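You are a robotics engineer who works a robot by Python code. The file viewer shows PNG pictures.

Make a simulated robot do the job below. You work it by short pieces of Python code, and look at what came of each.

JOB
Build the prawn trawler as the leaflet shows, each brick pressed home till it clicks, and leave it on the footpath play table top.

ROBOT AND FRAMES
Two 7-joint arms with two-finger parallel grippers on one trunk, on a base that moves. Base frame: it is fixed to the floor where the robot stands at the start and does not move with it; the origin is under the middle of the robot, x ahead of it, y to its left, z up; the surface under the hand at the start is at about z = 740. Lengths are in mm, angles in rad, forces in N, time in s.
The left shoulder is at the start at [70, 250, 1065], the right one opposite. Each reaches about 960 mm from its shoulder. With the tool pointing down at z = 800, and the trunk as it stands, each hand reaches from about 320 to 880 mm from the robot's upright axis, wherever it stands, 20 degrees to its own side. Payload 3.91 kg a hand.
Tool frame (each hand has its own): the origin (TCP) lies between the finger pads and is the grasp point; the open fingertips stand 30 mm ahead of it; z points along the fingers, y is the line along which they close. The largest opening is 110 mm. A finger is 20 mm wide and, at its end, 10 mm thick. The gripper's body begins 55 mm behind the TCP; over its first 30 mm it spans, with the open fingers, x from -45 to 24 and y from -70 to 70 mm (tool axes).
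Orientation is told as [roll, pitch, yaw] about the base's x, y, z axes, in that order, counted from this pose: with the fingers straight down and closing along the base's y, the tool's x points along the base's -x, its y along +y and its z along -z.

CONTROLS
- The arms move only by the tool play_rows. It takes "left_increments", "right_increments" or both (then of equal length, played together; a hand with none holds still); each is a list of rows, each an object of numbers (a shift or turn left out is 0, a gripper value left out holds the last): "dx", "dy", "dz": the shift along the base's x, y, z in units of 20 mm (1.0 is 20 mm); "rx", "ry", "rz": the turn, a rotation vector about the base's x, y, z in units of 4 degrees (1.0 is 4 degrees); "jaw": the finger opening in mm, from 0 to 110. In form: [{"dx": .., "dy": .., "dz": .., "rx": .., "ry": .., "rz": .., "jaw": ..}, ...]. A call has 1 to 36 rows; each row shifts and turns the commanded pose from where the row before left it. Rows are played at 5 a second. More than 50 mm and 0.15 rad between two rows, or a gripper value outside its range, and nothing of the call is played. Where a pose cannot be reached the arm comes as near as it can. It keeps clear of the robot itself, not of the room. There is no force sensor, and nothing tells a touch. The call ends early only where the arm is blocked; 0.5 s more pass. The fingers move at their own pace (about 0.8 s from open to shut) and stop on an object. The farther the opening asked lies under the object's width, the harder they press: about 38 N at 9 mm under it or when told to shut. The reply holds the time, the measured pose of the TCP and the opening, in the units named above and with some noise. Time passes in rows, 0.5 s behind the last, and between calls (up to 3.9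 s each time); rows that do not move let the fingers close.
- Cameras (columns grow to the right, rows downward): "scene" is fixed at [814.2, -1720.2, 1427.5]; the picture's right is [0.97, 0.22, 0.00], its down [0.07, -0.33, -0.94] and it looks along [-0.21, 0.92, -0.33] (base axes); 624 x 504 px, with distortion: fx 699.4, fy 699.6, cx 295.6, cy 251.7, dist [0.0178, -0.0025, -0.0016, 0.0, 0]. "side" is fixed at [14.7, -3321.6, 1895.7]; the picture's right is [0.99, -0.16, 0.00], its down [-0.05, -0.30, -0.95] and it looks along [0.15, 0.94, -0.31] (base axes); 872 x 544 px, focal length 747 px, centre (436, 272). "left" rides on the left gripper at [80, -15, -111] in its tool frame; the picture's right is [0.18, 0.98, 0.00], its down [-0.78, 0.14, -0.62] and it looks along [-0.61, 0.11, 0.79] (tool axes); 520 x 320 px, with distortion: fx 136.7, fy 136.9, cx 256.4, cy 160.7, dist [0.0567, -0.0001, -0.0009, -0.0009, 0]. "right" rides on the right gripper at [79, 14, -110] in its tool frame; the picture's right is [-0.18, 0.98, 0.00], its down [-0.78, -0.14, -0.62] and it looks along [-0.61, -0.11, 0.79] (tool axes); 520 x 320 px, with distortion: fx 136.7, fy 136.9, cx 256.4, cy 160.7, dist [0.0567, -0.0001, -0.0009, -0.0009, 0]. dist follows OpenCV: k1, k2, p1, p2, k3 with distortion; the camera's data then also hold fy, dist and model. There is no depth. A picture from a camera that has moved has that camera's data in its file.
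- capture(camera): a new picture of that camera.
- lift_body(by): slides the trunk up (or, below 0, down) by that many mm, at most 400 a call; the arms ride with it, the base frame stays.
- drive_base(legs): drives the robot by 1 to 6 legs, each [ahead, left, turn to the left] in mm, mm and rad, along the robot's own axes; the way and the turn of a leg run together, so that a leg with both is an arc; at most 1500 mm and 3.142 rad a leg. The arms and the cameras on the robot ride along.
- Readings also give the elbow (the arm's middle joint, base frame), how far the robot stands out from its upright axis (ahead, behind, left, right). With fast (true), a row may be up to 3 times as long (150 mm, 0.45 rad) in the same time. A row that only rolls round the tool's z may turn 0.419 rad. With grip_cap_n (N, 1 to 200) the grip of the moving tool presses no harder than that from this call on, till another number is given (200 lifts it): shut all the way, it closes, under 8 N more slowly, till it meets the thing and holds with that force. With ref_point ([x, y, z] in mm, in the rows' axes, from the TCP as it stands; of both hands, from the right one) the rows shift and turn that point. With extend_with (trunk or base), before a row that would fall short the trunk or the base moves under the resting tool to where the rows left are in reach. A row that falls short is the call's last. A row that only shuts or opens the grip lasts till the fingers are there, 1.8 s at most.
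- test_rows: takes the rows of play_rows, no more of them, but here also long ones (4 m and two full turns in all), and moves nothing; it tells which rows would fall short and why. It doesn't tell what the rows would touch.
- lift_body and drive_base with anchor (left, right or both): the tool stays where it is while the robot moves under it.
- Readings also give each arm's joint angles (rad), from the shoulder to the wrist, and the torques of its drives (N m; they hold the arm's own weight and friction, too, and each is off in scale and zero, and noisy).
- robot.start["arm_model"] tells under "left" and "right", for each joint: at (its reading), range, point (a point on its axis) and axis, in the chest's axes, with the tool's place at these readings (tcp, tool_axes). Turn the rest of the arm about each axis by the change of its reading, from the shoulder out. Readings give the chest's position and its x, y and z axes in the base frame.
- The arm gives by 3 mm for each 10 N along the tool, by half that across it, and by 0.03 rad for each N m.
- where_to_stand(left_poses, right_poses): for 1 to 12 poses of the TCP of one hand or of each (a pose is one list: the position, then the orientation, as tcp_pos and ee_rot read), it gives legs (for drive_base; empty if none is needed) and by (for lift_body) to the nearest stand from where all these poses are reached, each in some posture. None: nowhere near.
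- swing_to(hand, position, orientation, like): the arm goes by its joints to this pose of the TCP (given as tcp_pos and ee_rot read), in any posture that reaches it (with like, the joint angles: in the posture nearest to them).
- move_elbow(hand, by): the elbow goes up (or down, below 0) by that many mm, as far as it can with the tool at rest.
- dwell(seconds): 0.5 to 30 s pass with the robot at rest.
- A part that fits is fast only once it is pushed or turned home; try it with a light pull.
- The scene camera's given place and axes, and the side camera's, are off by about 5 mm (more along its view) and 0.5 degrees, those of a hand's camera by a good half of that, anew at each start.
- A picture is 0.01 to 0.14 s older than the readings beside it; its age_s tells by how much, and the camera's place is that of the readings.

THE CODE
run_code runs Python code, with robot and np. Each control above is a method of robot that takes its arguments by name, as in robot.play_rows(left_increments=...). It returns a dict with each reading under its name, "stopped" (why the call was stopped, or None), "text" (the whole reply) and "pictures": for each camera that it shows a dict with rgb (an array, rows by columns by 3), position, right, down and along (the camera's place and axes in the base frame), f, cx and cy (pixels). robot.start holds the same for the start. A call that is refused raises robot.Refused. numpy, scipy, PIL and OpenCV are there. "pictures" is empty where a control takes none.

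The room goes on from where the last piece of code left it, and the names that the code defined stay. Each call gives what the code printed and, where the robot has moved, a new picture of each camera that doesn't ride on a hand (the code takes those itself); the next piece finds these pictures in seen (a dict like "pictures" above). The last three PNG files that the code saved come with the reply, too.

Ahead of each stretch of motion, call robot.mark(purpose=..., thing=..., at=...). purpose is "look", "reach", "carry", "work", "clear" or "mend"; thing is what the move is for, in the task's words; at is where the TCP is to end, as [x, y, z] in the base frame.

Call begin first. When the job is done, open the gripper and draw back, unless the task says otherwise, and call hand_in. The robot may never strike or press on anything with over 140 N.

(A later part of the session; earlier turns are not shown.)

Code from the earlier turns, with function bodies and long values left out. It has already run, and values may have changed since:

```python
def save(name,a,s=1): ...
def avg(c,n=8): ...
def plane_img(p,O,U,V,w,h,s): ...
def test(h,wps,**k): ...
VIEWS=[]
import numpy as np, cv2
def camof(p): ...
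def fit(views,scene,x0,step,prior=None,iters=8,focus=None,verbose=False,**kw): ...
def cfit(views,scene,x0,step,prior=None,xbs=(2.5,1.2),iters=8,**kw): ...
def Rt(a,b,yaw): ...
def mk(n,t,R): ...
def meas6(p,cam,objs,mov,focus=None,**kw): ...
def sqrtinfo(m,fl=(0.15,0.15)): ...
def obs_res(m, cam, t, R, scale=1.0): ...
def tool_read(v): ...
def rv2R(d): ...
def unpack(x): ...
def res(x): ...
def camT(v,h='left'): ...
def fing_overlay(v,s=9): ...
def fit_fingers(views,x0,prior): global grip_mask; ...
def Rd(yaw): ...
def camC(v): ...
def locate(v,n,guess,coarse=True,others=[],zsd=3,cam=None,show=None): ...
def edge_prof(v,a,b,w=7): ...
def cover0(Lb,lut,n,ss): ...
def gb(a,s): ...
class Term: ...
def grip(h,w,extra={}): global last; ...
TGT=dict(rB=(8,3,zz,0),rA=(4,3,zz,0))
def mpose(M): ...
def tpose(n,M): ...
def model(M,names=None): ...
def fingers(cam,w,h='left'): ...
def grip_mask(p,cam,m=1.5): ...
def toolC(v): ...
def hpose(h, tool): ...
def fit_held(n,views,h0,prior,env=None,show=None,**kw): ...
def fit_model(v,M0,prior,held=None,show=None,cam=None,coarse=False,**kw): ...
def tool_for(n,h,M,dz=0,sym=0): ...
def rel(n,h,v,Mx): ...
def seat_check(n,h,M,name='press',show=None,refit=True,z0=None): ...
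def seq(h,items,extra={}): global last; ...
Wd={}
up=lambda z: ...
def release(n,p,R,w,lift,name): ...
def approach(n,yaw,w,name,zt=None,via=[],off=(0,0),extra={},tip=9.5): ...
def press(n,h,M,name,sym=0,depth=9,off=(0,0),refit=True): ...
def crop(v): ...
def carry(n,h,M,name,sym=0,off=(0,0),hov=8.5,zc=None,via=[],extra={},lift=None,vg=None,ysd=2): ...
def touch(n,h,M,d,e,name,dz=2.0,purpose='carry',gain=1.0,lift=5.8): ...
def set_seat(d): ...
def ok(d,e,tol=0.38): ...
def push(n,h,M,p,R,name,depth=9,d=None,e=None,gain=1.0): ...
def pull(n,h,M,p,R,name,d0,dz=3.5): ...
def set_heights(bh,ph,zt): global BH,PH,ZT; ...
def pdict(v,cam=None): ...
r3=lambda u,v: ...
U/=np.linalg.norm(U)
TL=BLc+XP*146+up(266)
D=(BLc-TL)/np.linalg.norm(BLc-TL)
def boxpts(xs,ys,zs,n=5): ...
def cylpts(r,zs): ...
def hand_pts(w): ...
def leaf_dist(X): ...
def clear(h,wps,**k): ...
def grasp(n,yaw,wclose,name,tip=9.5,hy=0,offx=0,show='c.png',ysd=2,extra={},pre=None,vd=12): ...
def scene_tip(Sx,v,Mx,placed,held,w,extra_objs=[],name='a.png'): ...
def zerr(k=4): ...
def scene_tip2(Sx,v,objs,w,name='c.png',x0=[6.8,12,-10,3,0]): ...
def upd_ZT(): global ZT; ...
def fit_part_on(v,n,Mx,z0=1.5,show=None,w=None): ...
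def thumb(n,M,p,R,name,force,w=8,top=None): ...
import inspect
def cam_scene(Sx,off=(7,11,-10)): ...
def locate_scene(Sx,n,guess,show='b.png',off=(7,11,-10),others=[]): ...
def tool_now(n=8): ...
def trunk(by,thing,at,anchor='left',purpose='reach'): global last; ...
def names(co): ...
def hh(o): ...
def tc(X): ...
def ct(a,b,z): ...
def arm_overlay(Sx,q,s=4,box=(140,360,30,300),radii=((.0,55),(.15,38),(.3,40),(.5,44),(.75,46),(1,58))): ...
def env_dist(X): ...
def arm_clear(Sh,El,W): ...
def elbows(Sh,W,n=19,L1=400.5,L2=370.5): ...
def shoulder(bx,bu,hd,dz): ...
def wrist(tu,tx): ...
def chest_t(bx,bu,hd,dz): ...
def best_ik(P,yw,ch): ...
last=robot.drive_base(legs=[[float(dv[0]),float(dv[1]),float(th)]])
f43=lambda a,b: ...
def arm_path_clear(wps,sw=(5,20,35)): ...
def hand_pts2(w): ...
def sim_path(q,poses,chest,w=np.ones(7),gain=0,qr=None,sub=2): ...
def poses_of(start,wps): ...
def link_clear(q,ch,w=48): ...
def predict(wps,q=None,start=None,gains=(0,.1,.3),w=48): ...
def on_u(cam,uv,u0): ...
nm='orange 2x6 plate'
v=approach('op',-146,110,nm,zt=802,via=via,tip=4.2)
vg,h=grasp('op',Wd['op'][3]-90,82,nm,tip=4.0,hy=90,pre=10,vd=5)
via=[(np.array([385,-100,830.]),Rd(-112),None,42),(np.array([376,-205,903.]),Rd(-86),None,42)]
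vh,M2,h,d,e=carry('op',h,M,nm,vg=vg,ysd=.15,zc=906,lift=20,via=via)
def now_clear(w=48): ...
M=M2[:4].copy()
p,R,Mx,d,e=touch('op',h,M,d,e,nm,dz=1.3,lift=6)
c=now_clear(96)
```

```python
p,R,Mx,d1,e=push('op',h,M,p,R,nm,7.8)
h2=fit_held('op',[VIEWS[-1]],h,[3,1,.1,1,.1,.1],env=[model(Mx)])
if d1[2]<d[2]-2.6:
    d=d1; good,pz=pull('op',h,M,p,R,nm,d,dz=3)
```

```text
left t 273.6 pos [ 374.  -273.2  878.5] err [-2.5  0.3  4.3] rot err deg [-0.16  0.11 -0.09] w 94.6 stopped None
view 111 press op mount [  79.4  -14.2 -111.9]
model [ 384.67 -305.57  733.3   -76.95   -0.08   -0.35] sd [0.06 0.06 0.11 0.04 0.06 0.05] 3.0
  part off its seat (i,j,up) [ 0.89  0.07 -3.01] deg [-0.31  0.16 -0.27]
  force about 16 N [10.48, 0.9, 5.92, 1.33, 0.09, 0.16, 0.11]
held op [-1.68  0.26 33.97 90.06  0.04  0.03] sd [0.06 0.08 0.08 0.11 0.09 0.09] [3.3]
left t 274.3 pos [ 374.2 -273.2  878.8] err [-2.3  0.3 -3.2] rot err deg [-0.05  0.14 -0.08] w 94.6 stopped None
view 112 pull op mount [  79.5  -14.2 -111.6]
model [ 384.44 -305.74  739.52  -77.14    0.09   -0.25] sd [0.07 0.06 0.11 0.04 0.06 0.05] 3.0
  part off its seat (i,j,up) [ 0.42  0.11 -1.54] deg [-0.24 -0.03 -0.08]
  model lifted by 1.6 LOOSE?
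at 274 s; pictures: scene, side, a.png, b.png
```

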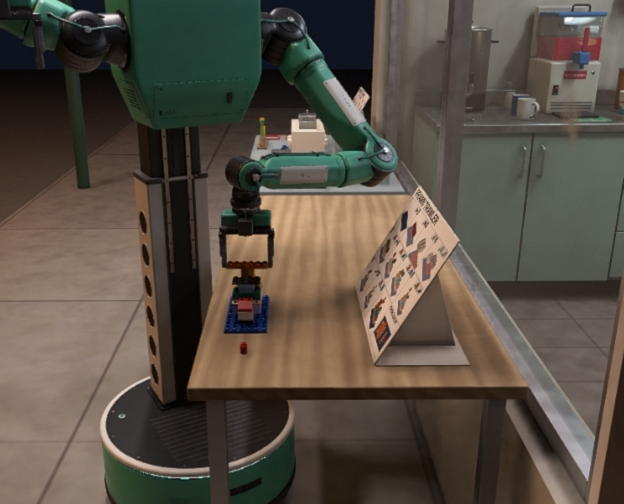

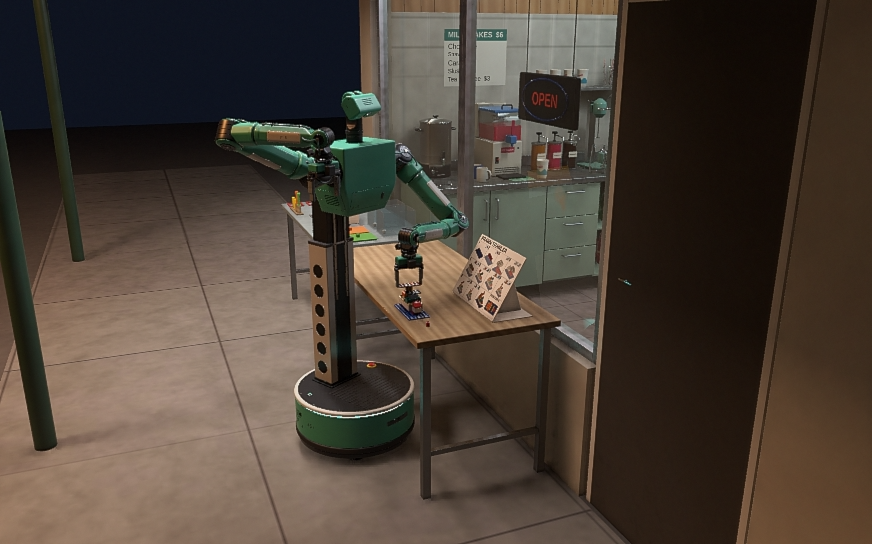

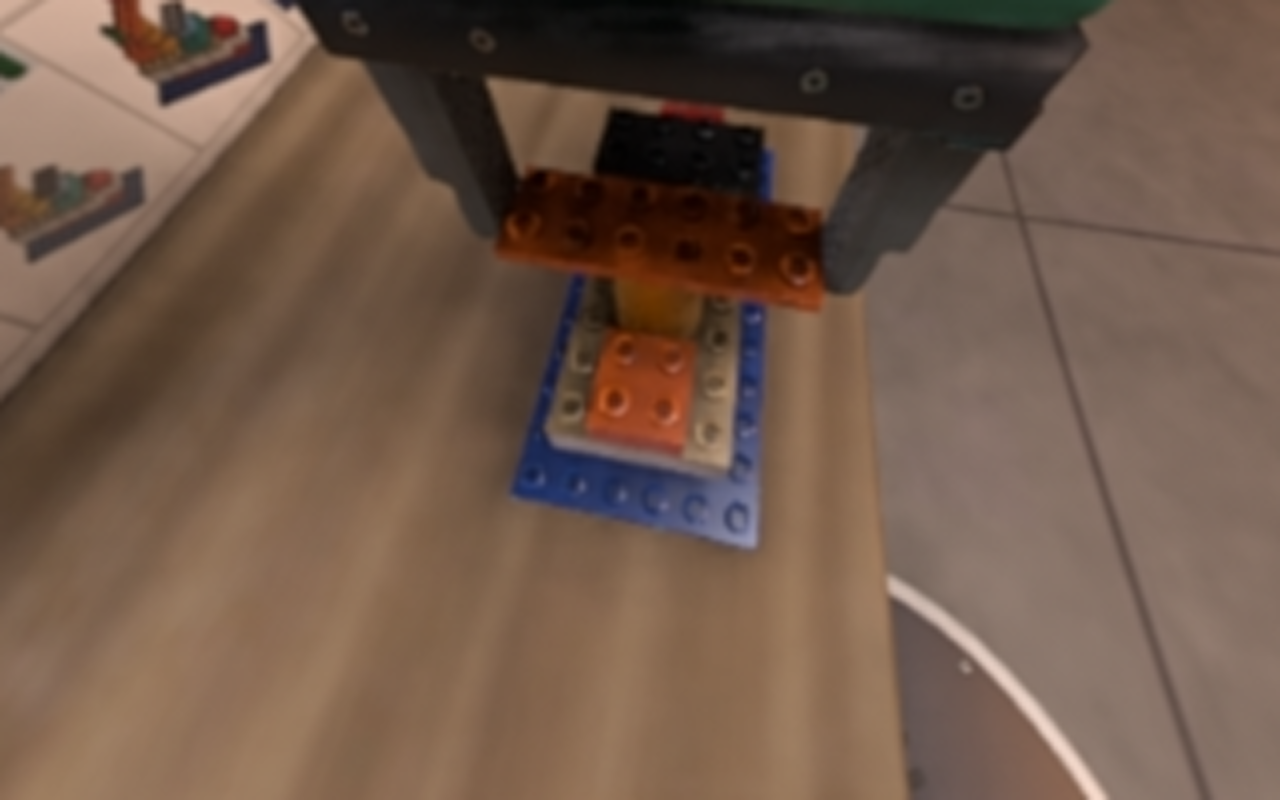

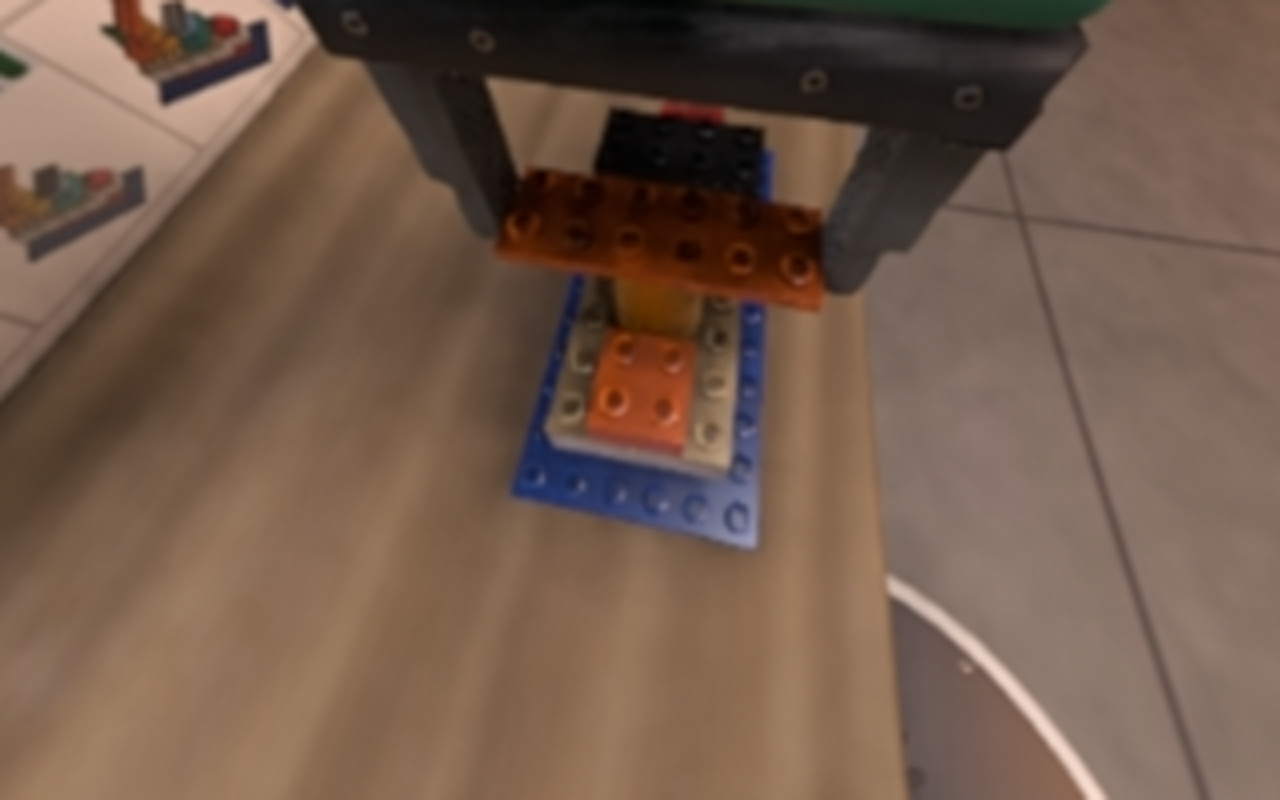

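```python
def refit(k,n,h,zrel):
    v=VIEWS[k]; z0=v['cmd'][0][2]-h[2]-TGT[n][2]-zrel
    x_=np.r_[M[:2],z0,M[3],0.1,-0.2]
    for it in range(2): x_=fit_model(v,x_,[3,3,5,2,.3,.3],held=(n,h))
    return rel(n,h,v,x_)[0],x_
for k,zr in ((110,2),(111,-1.3),(112,-1.3)): refit(k,'op',h,zr)
A,B,C_=[VIEWS[k]['rgb'].astype(float)[40:200,200:330][::-1,::-1] for k in (110,111,112)]
save('c.png',np.clip(np.concatenate([128+3*(B-A),128+3*(C_-B)],1),0,255).astype(np.uint8),5)
print([ (tool_read(VIEWS[k])[0][2]).round(2) for k in (109,110,111,112)],[VIEWS[k]['cmd'][0][2].round(2) for k in (109,110,111,112)])
```

```text
model [ 384.58 -305.77  737.43  -77.06    0.11   -0.26] sd [0.07 0.06 0.12 0.04 0.06 0.06] 3.3
model [ 384.57 -305.73  737.6   -77.03    0.07   -0.26] sd [0.07 0.06 0.11 0.04 0.06 0.06] 3.2
  part off its seat (i,j,up) [0.44 0.07 1.69] deg [-0.25 -0.01 -0.19]
model [ 384.49 -305.82  731.08  -77.09    0.12   -0.18] sd [0.07 0.06 0.12 0.04 0.06 0.06] 3.0
model [ 384.48 -305.85  731.05  -77.11    0.09   -0.2 ] sd [0.07 0.06 0.12 0.04 0.06 0.06] 3.0
  part off its seat (i,j,up) [ 0.28  0.03 -0.87] deg [-0.2  -0.04 -0.11]
model [ 384.47 -305.81  739.    -77.14    0.12   -0.24] sd [0.07 0.06 0.12 0.04 0.06 0.06] 3.1
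model [ 384.48 -305.79  739.06  -77.12    0.11   -0.24] sd [0.07 0.06 0.11 0.04 0.06 0.06] 3.0
  part off its seat (i,j,up) [ 0.31  0.08 -1.1 ] deg [-0.24 -0.05 -0.1 ]
[np.float64(888.92), np.float64(882.45), np.float64(878.44), np.float64(878.62)] [np.float64(891.16), np.float64(883.29), np.float64(874.19), np.float64(881.98)]
at 274 s; pictures: c.png
```

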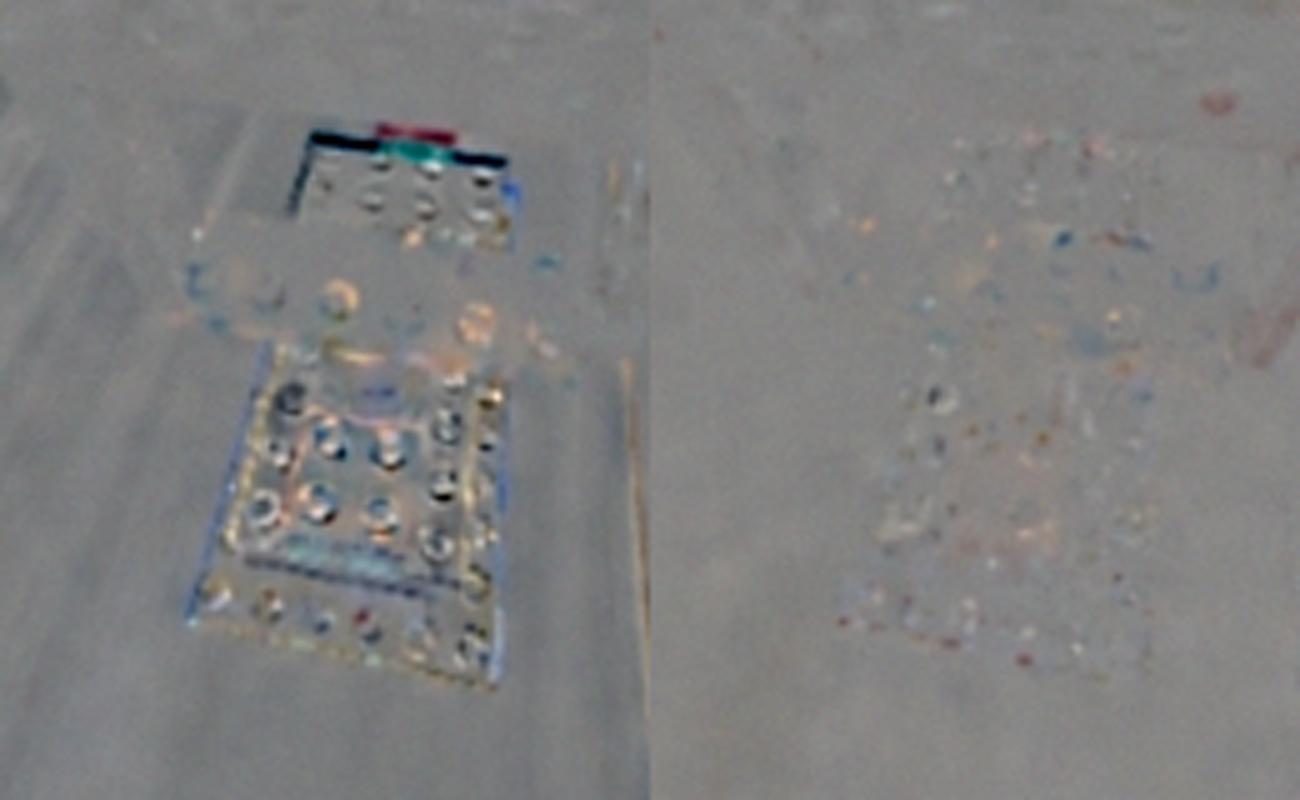

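```python
d=np.array([0.3,0.05,-1.0]); M[2]=738.2
good,pz=pull('op',h,M,p,R,nm,d,dz=3.5)
dd,x_=refit(len(VIEWS)-1,'op',h,-1.0)
A,B=[VIEWS[k]['rgb'].astype(float)[20:220,120:420][::-1,::-1] for k in (112,113)]
save('c.png',np.clip(128+3*(B-A),0,255).astype(np.uint8),4)
```

```text
left t 274.9 pos [ 374.1 -273.4  881.4] err [-2.4  0.1 -3.1] rot err deg [-0.07  0.25  0.03] w 94.6 stopped None
view 113 pull op mount [  81.2  -14.4 -112.8]
model [ 384.35 -305.69  742.35  -77.16   -0.05   -0.17] sd [0.07 0.06 0.11 0.04 0.06 0.05] 3.1
  part off its seat (i,j,up) [ 0.72 -0.01 -1.8 ] deg [-0.14  0.09 -0.07]
  model lifted by 4.1 LOOSE?
<string>:64: RuntimeWarning: divide by zero encountered in divide
model [ 384.37 -305.83  740.94  -77.18    0.18   -0.12] sd [0.07 0.06 0.11 0.04 0.06 0.05] 3.1
model [ 384.37 -305.85  740.68  -77.16    0.21   -0.07] sd [0.07 0.06 0.12 0.04 0.06 0.06] 3.2
  part off its seat (i,j,up) [ 0.03 -0.09 -0.29] deg [-0.09 -0.19 -0.07]
at 275 s; pictures: scene, side, b.png, c.png
```

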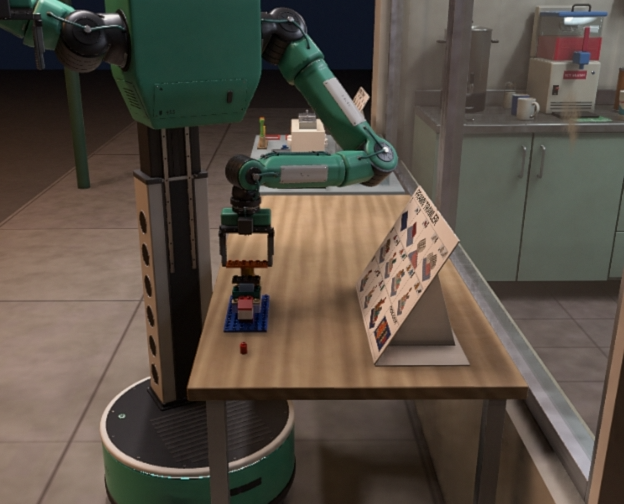

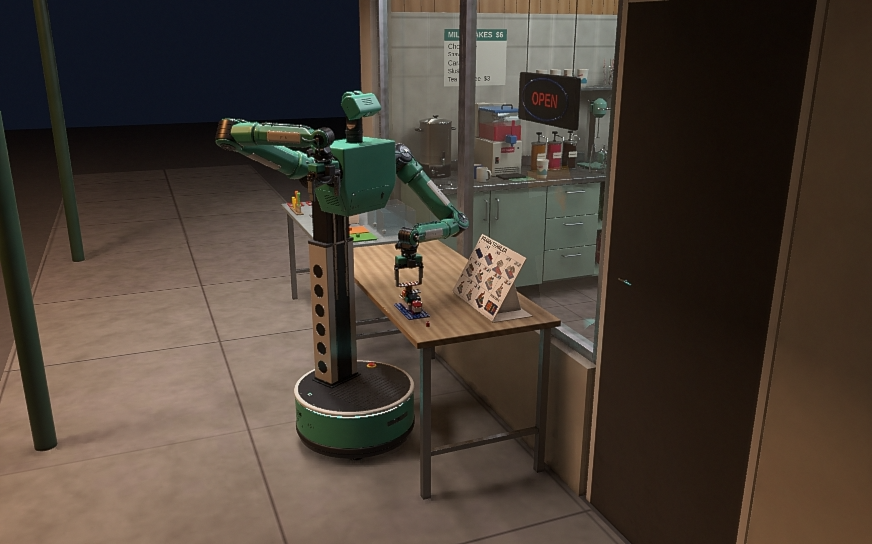

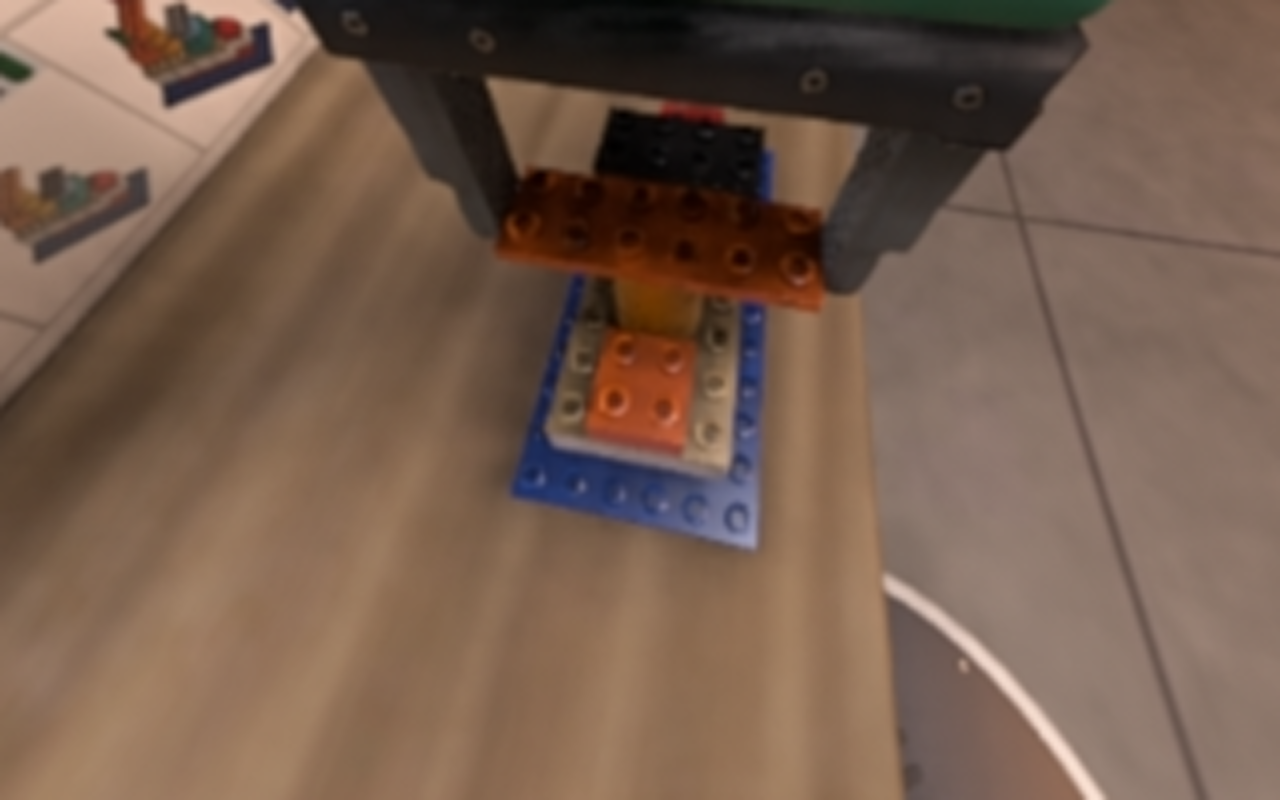

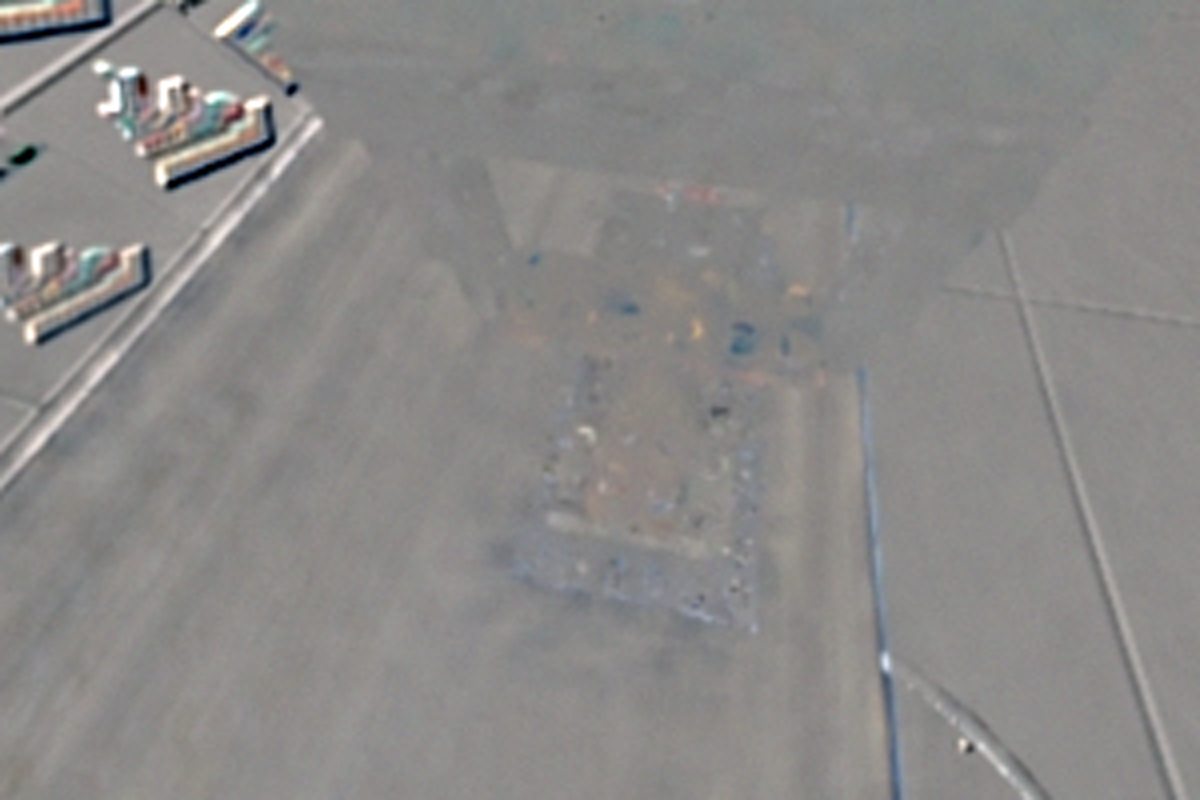

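```python
M=np.r_[384.45,-305.8,738.2,-77.12]
release('op',pz,R,110,30,nm)
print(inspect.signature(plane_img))
def leaf_img(v,u0,v0,w,hgt,s): return plane_img(pdict(v),TL+U*u0+D*v0,U,D,w,hgt,s)
save('a.png',leaf_img(VIEWS[90],100,200,120,100,10),1)
save('b.png',leaf_img(VIEWS[91],100,200,120,100,10),1)
ims=[]
for k in (3,4,5):
    v=VIEWS[k]; ims.append(plane_img(v,TL+U*90+D*200,U,D,240,103,5))
save('c.png',np.concatenate(ims,0),1)
```

```text
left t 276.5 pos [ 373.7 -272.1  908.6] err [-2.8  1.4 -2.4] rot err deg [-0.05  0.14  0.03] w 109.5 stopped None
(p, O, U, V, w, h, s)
at 276 s; pictures: scene, side, a.png, b.png, c.png
```

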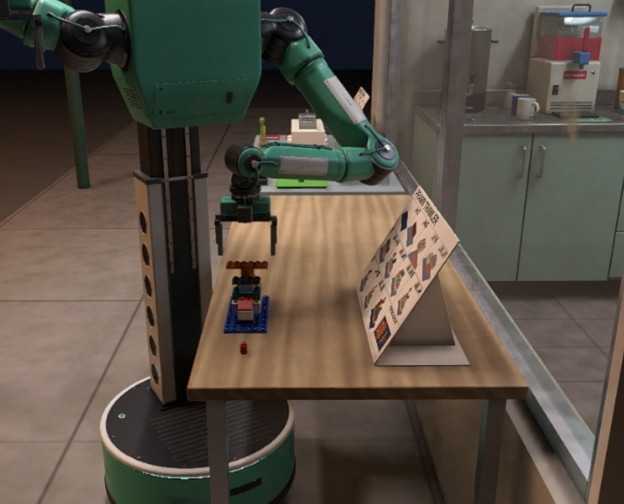

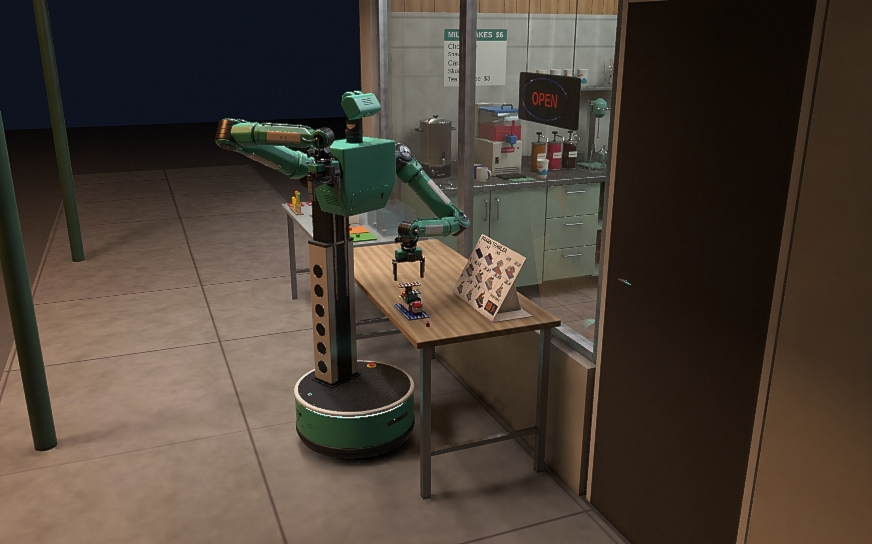

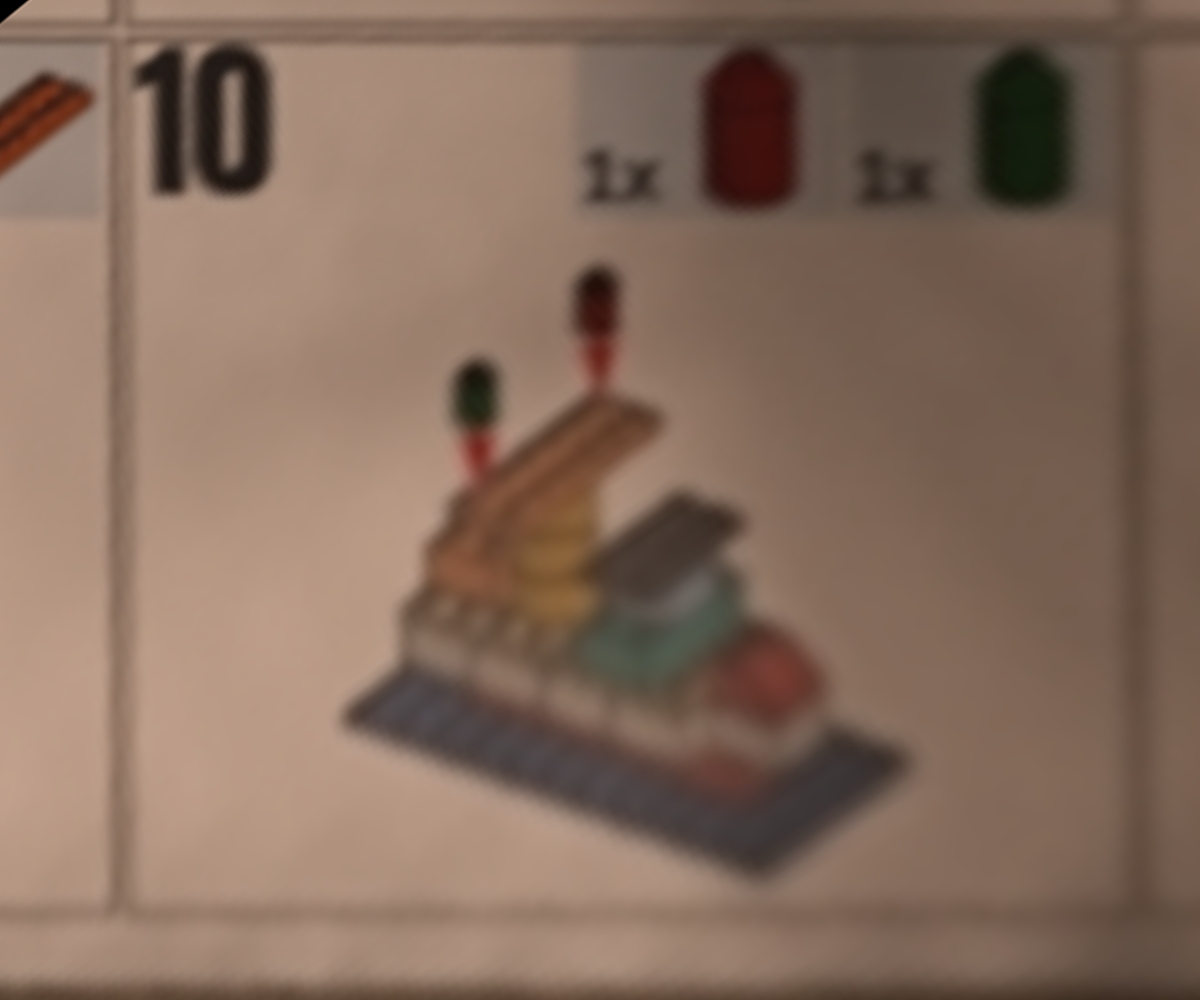

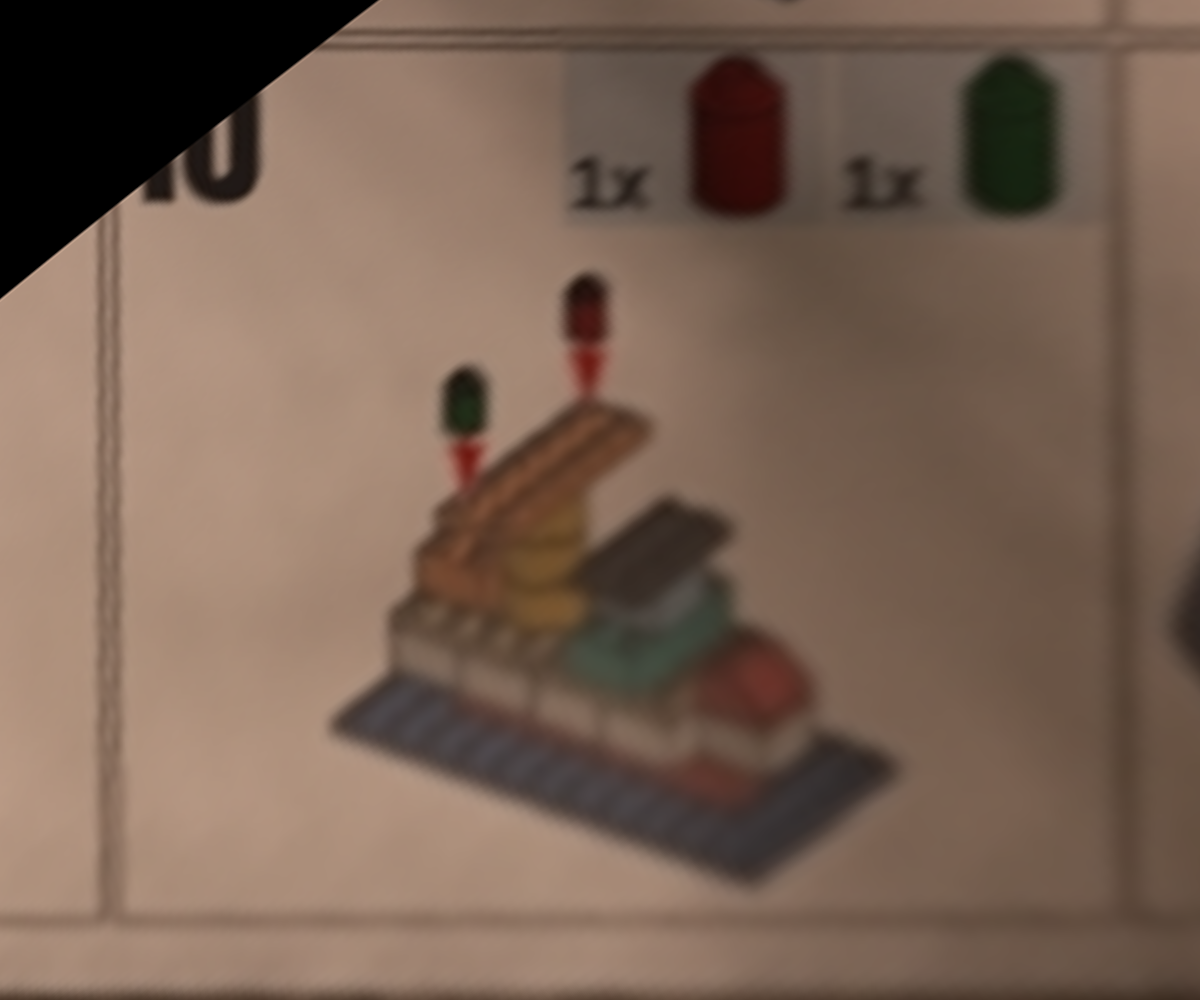

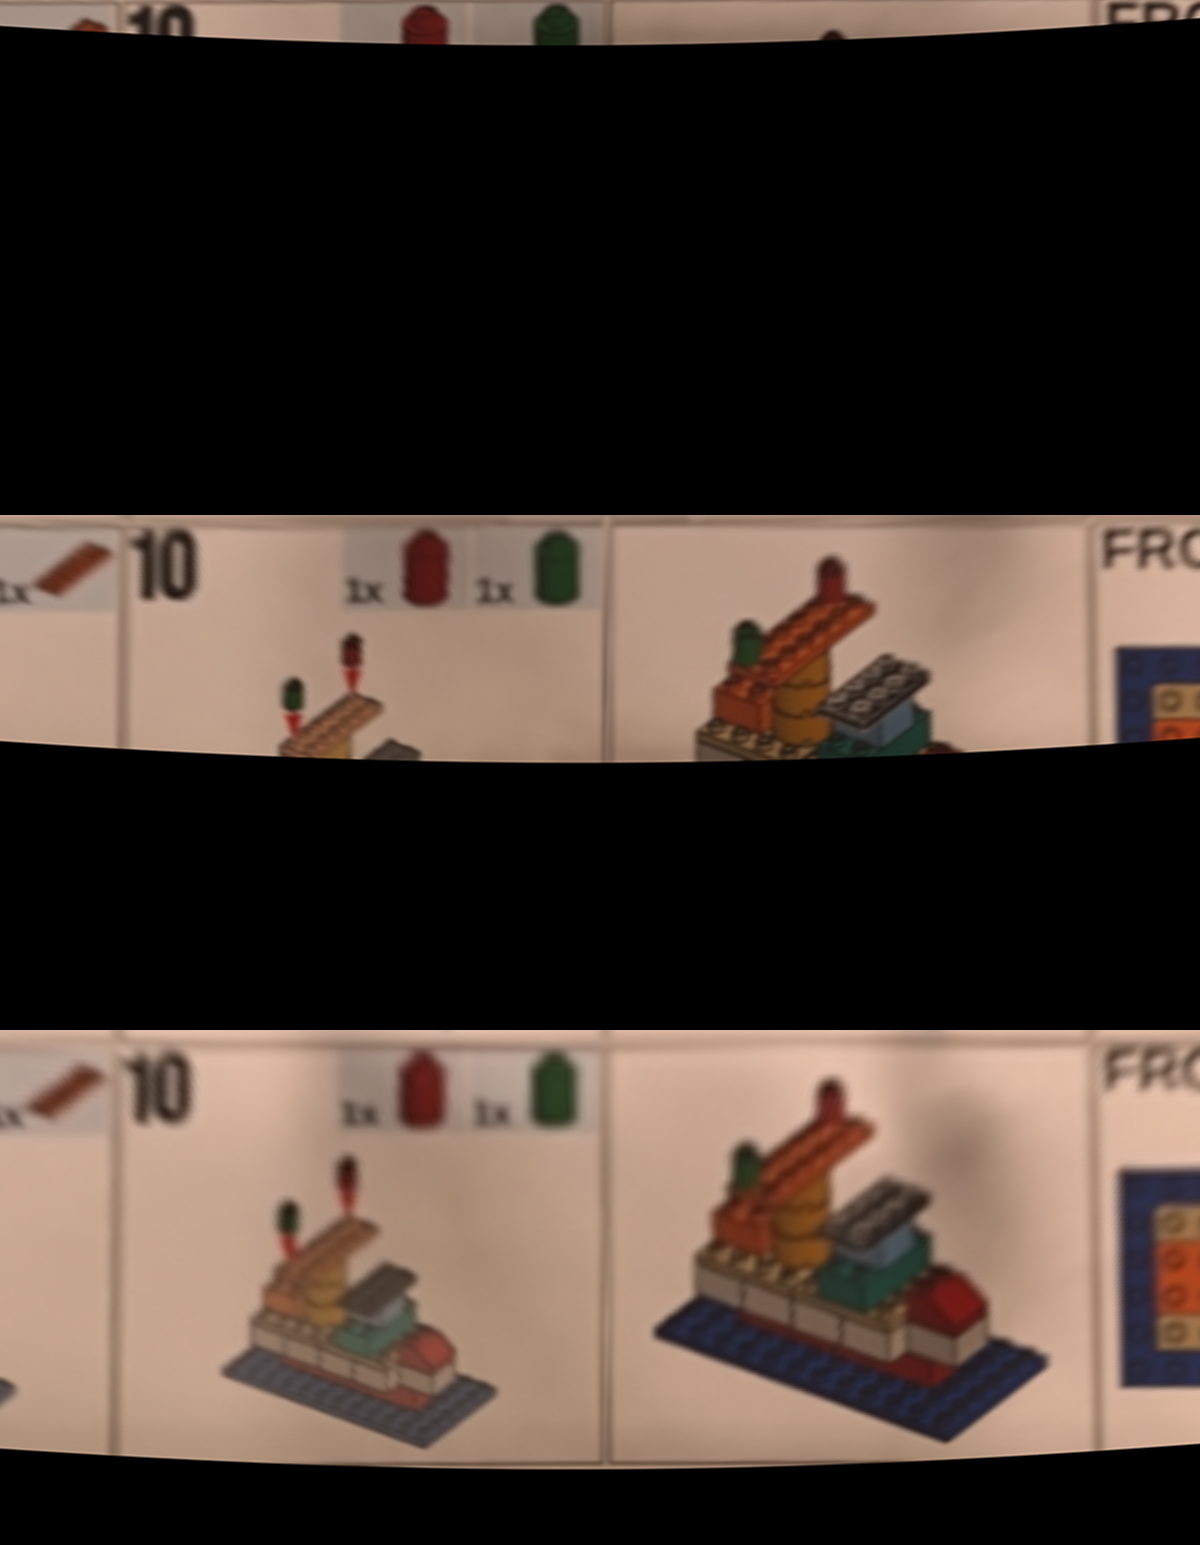

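```python
S12=avg('scene',16)
xr,_=locate_scene(S12,'r1',[427,-486,0])
c=now_clear()
Wd['r1']=np.r_[xr[:2],739,0]
def r1_path(): return [(np.array([398,-370,895.]),Rd(-77),34,42),(np.r_[xr[:2]+[-4,14],825.],Rd(-77),34,42),(np.r_[xr[:2],808.],Rd(-77),34,25),(np.r_[xr[:2],778.],Rd(-77),34,15)]
predict(r1_path(),w=34); test('left',r1_path())
```

```text
r1 [ 429.1 -491.1   33.2] sd [0.2 0.3 4.2] rms 3.2
clear [266. 153.  63.  68.] elbow [  44.  -62. 1050.] [0.698, 0.38, -1.421, 2.049, 0.756, -1.73, 1.03]
gain 0 min hand/fore/elbow/upper [208. 157.  63.  68.] rows [9 0 0 0] of 10 end [208. 207. 165. 170.] elbow [ -83.   58. 1066.] q [ 0.8  -0.04 -1.39  1.01  0.81 -1.33  0.57] margin 0.29
gain 0.1 min hand/fore/elbow/upper [208. 156.  60.  65.] rows [9 0 0 0] of 10 end [208. 209. 167. 172.] elbow [ -66.   83. 1101.] q [ 0.93 -0.03 -1.63  1.01  1.02 -1.22  0.66] margin 0.31
gain 0.3 min hand/fore/elbow/upper [208. 156.  58.  63.] rows [9 0 0 0] of 10 end [208. 212. 171. 176.] elbow [ -63.   92. 1115.] q [ 0.98 -0.04 -1.72  1.01  1.1  -1.18  0.69] margin 0.36
10 rows: every row is in reach
at 276 s; pictures: scene, side, b.png
```

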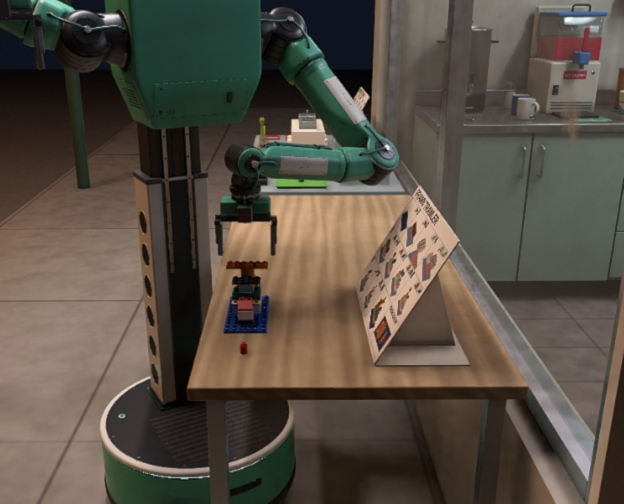

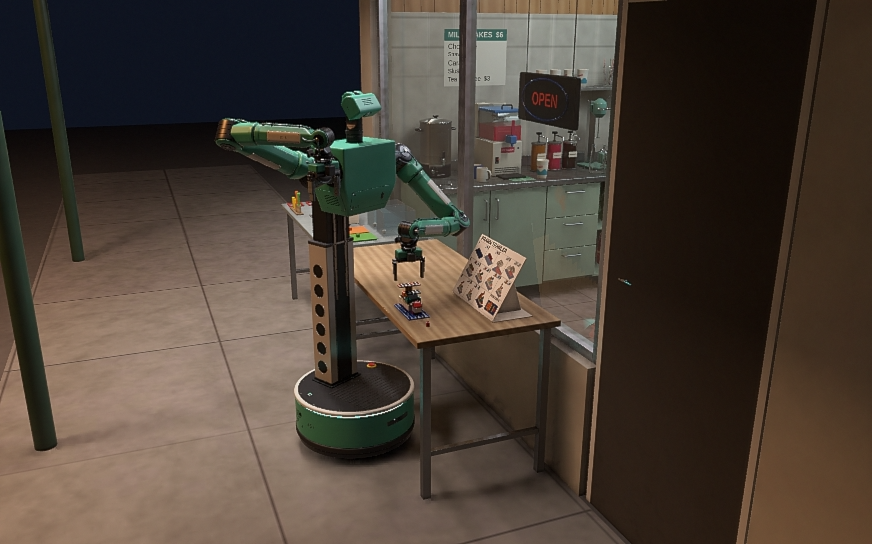

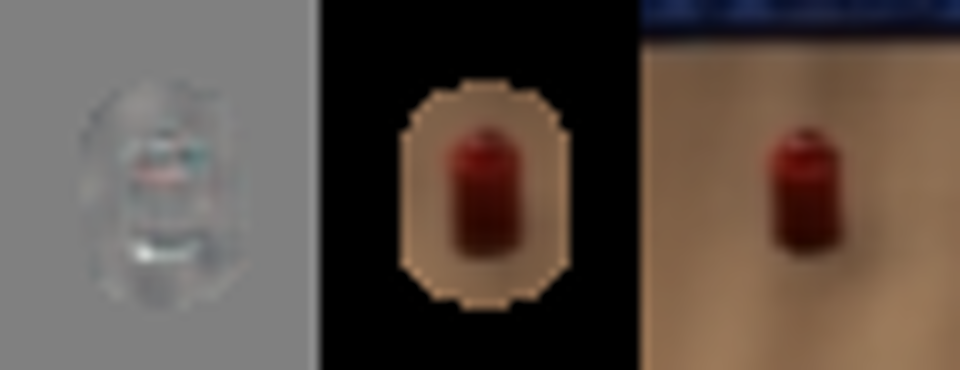

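```python
nm='red 1x1 round brick'; ZT=738.6
Wd['r1']=np.array([428.5,-488.5,739,0])
v=approach('r1',-77,36,nm,zt=822,via=[(np.array([398,-370,895.]),Rd(-77),36,42)])
c=now_clear()
Mv=fit_model(v,np.r_[M[:2],738.6,M[3],0,0],[3,3,3,2,.3,.3],show='c.png',coarse=True)
print(tool_read(v)[0]-v['cmd'][0])
```

```text
leaflet clearance 198 (row 7 of 8), at the end 198
left t 278.5 pos [ 425.5 -486.8  805.4] err [-3.   1.7 -1.5] rot err deg [-0.16  0.11 -0.2 ] w 36.0 stopped None
view 114 pre r1 mount [  79.6  -15.6 -112. ]
r1 [ 431.29 -490.84  727.34    0.1 ] sd [0.15 0.3  0.64 4.15] rms 1.8
clear [216. 203. 152. 157.] elbow [ -69.   54. 1072.] [0.826, -0.002, -1.384, 1.124, 0.819, -1.393, 0.618]
model [ 384.46 -306.09  737.74  -76.69   -0.22    0.31] sd [0.06 0.03 0.13 0.03 0.07 0.06] 3.7
[-3.70324633  1.44031648 -1.45037217]
at 278 s; pictures: scene, side, b.png, a.png, c.png
```

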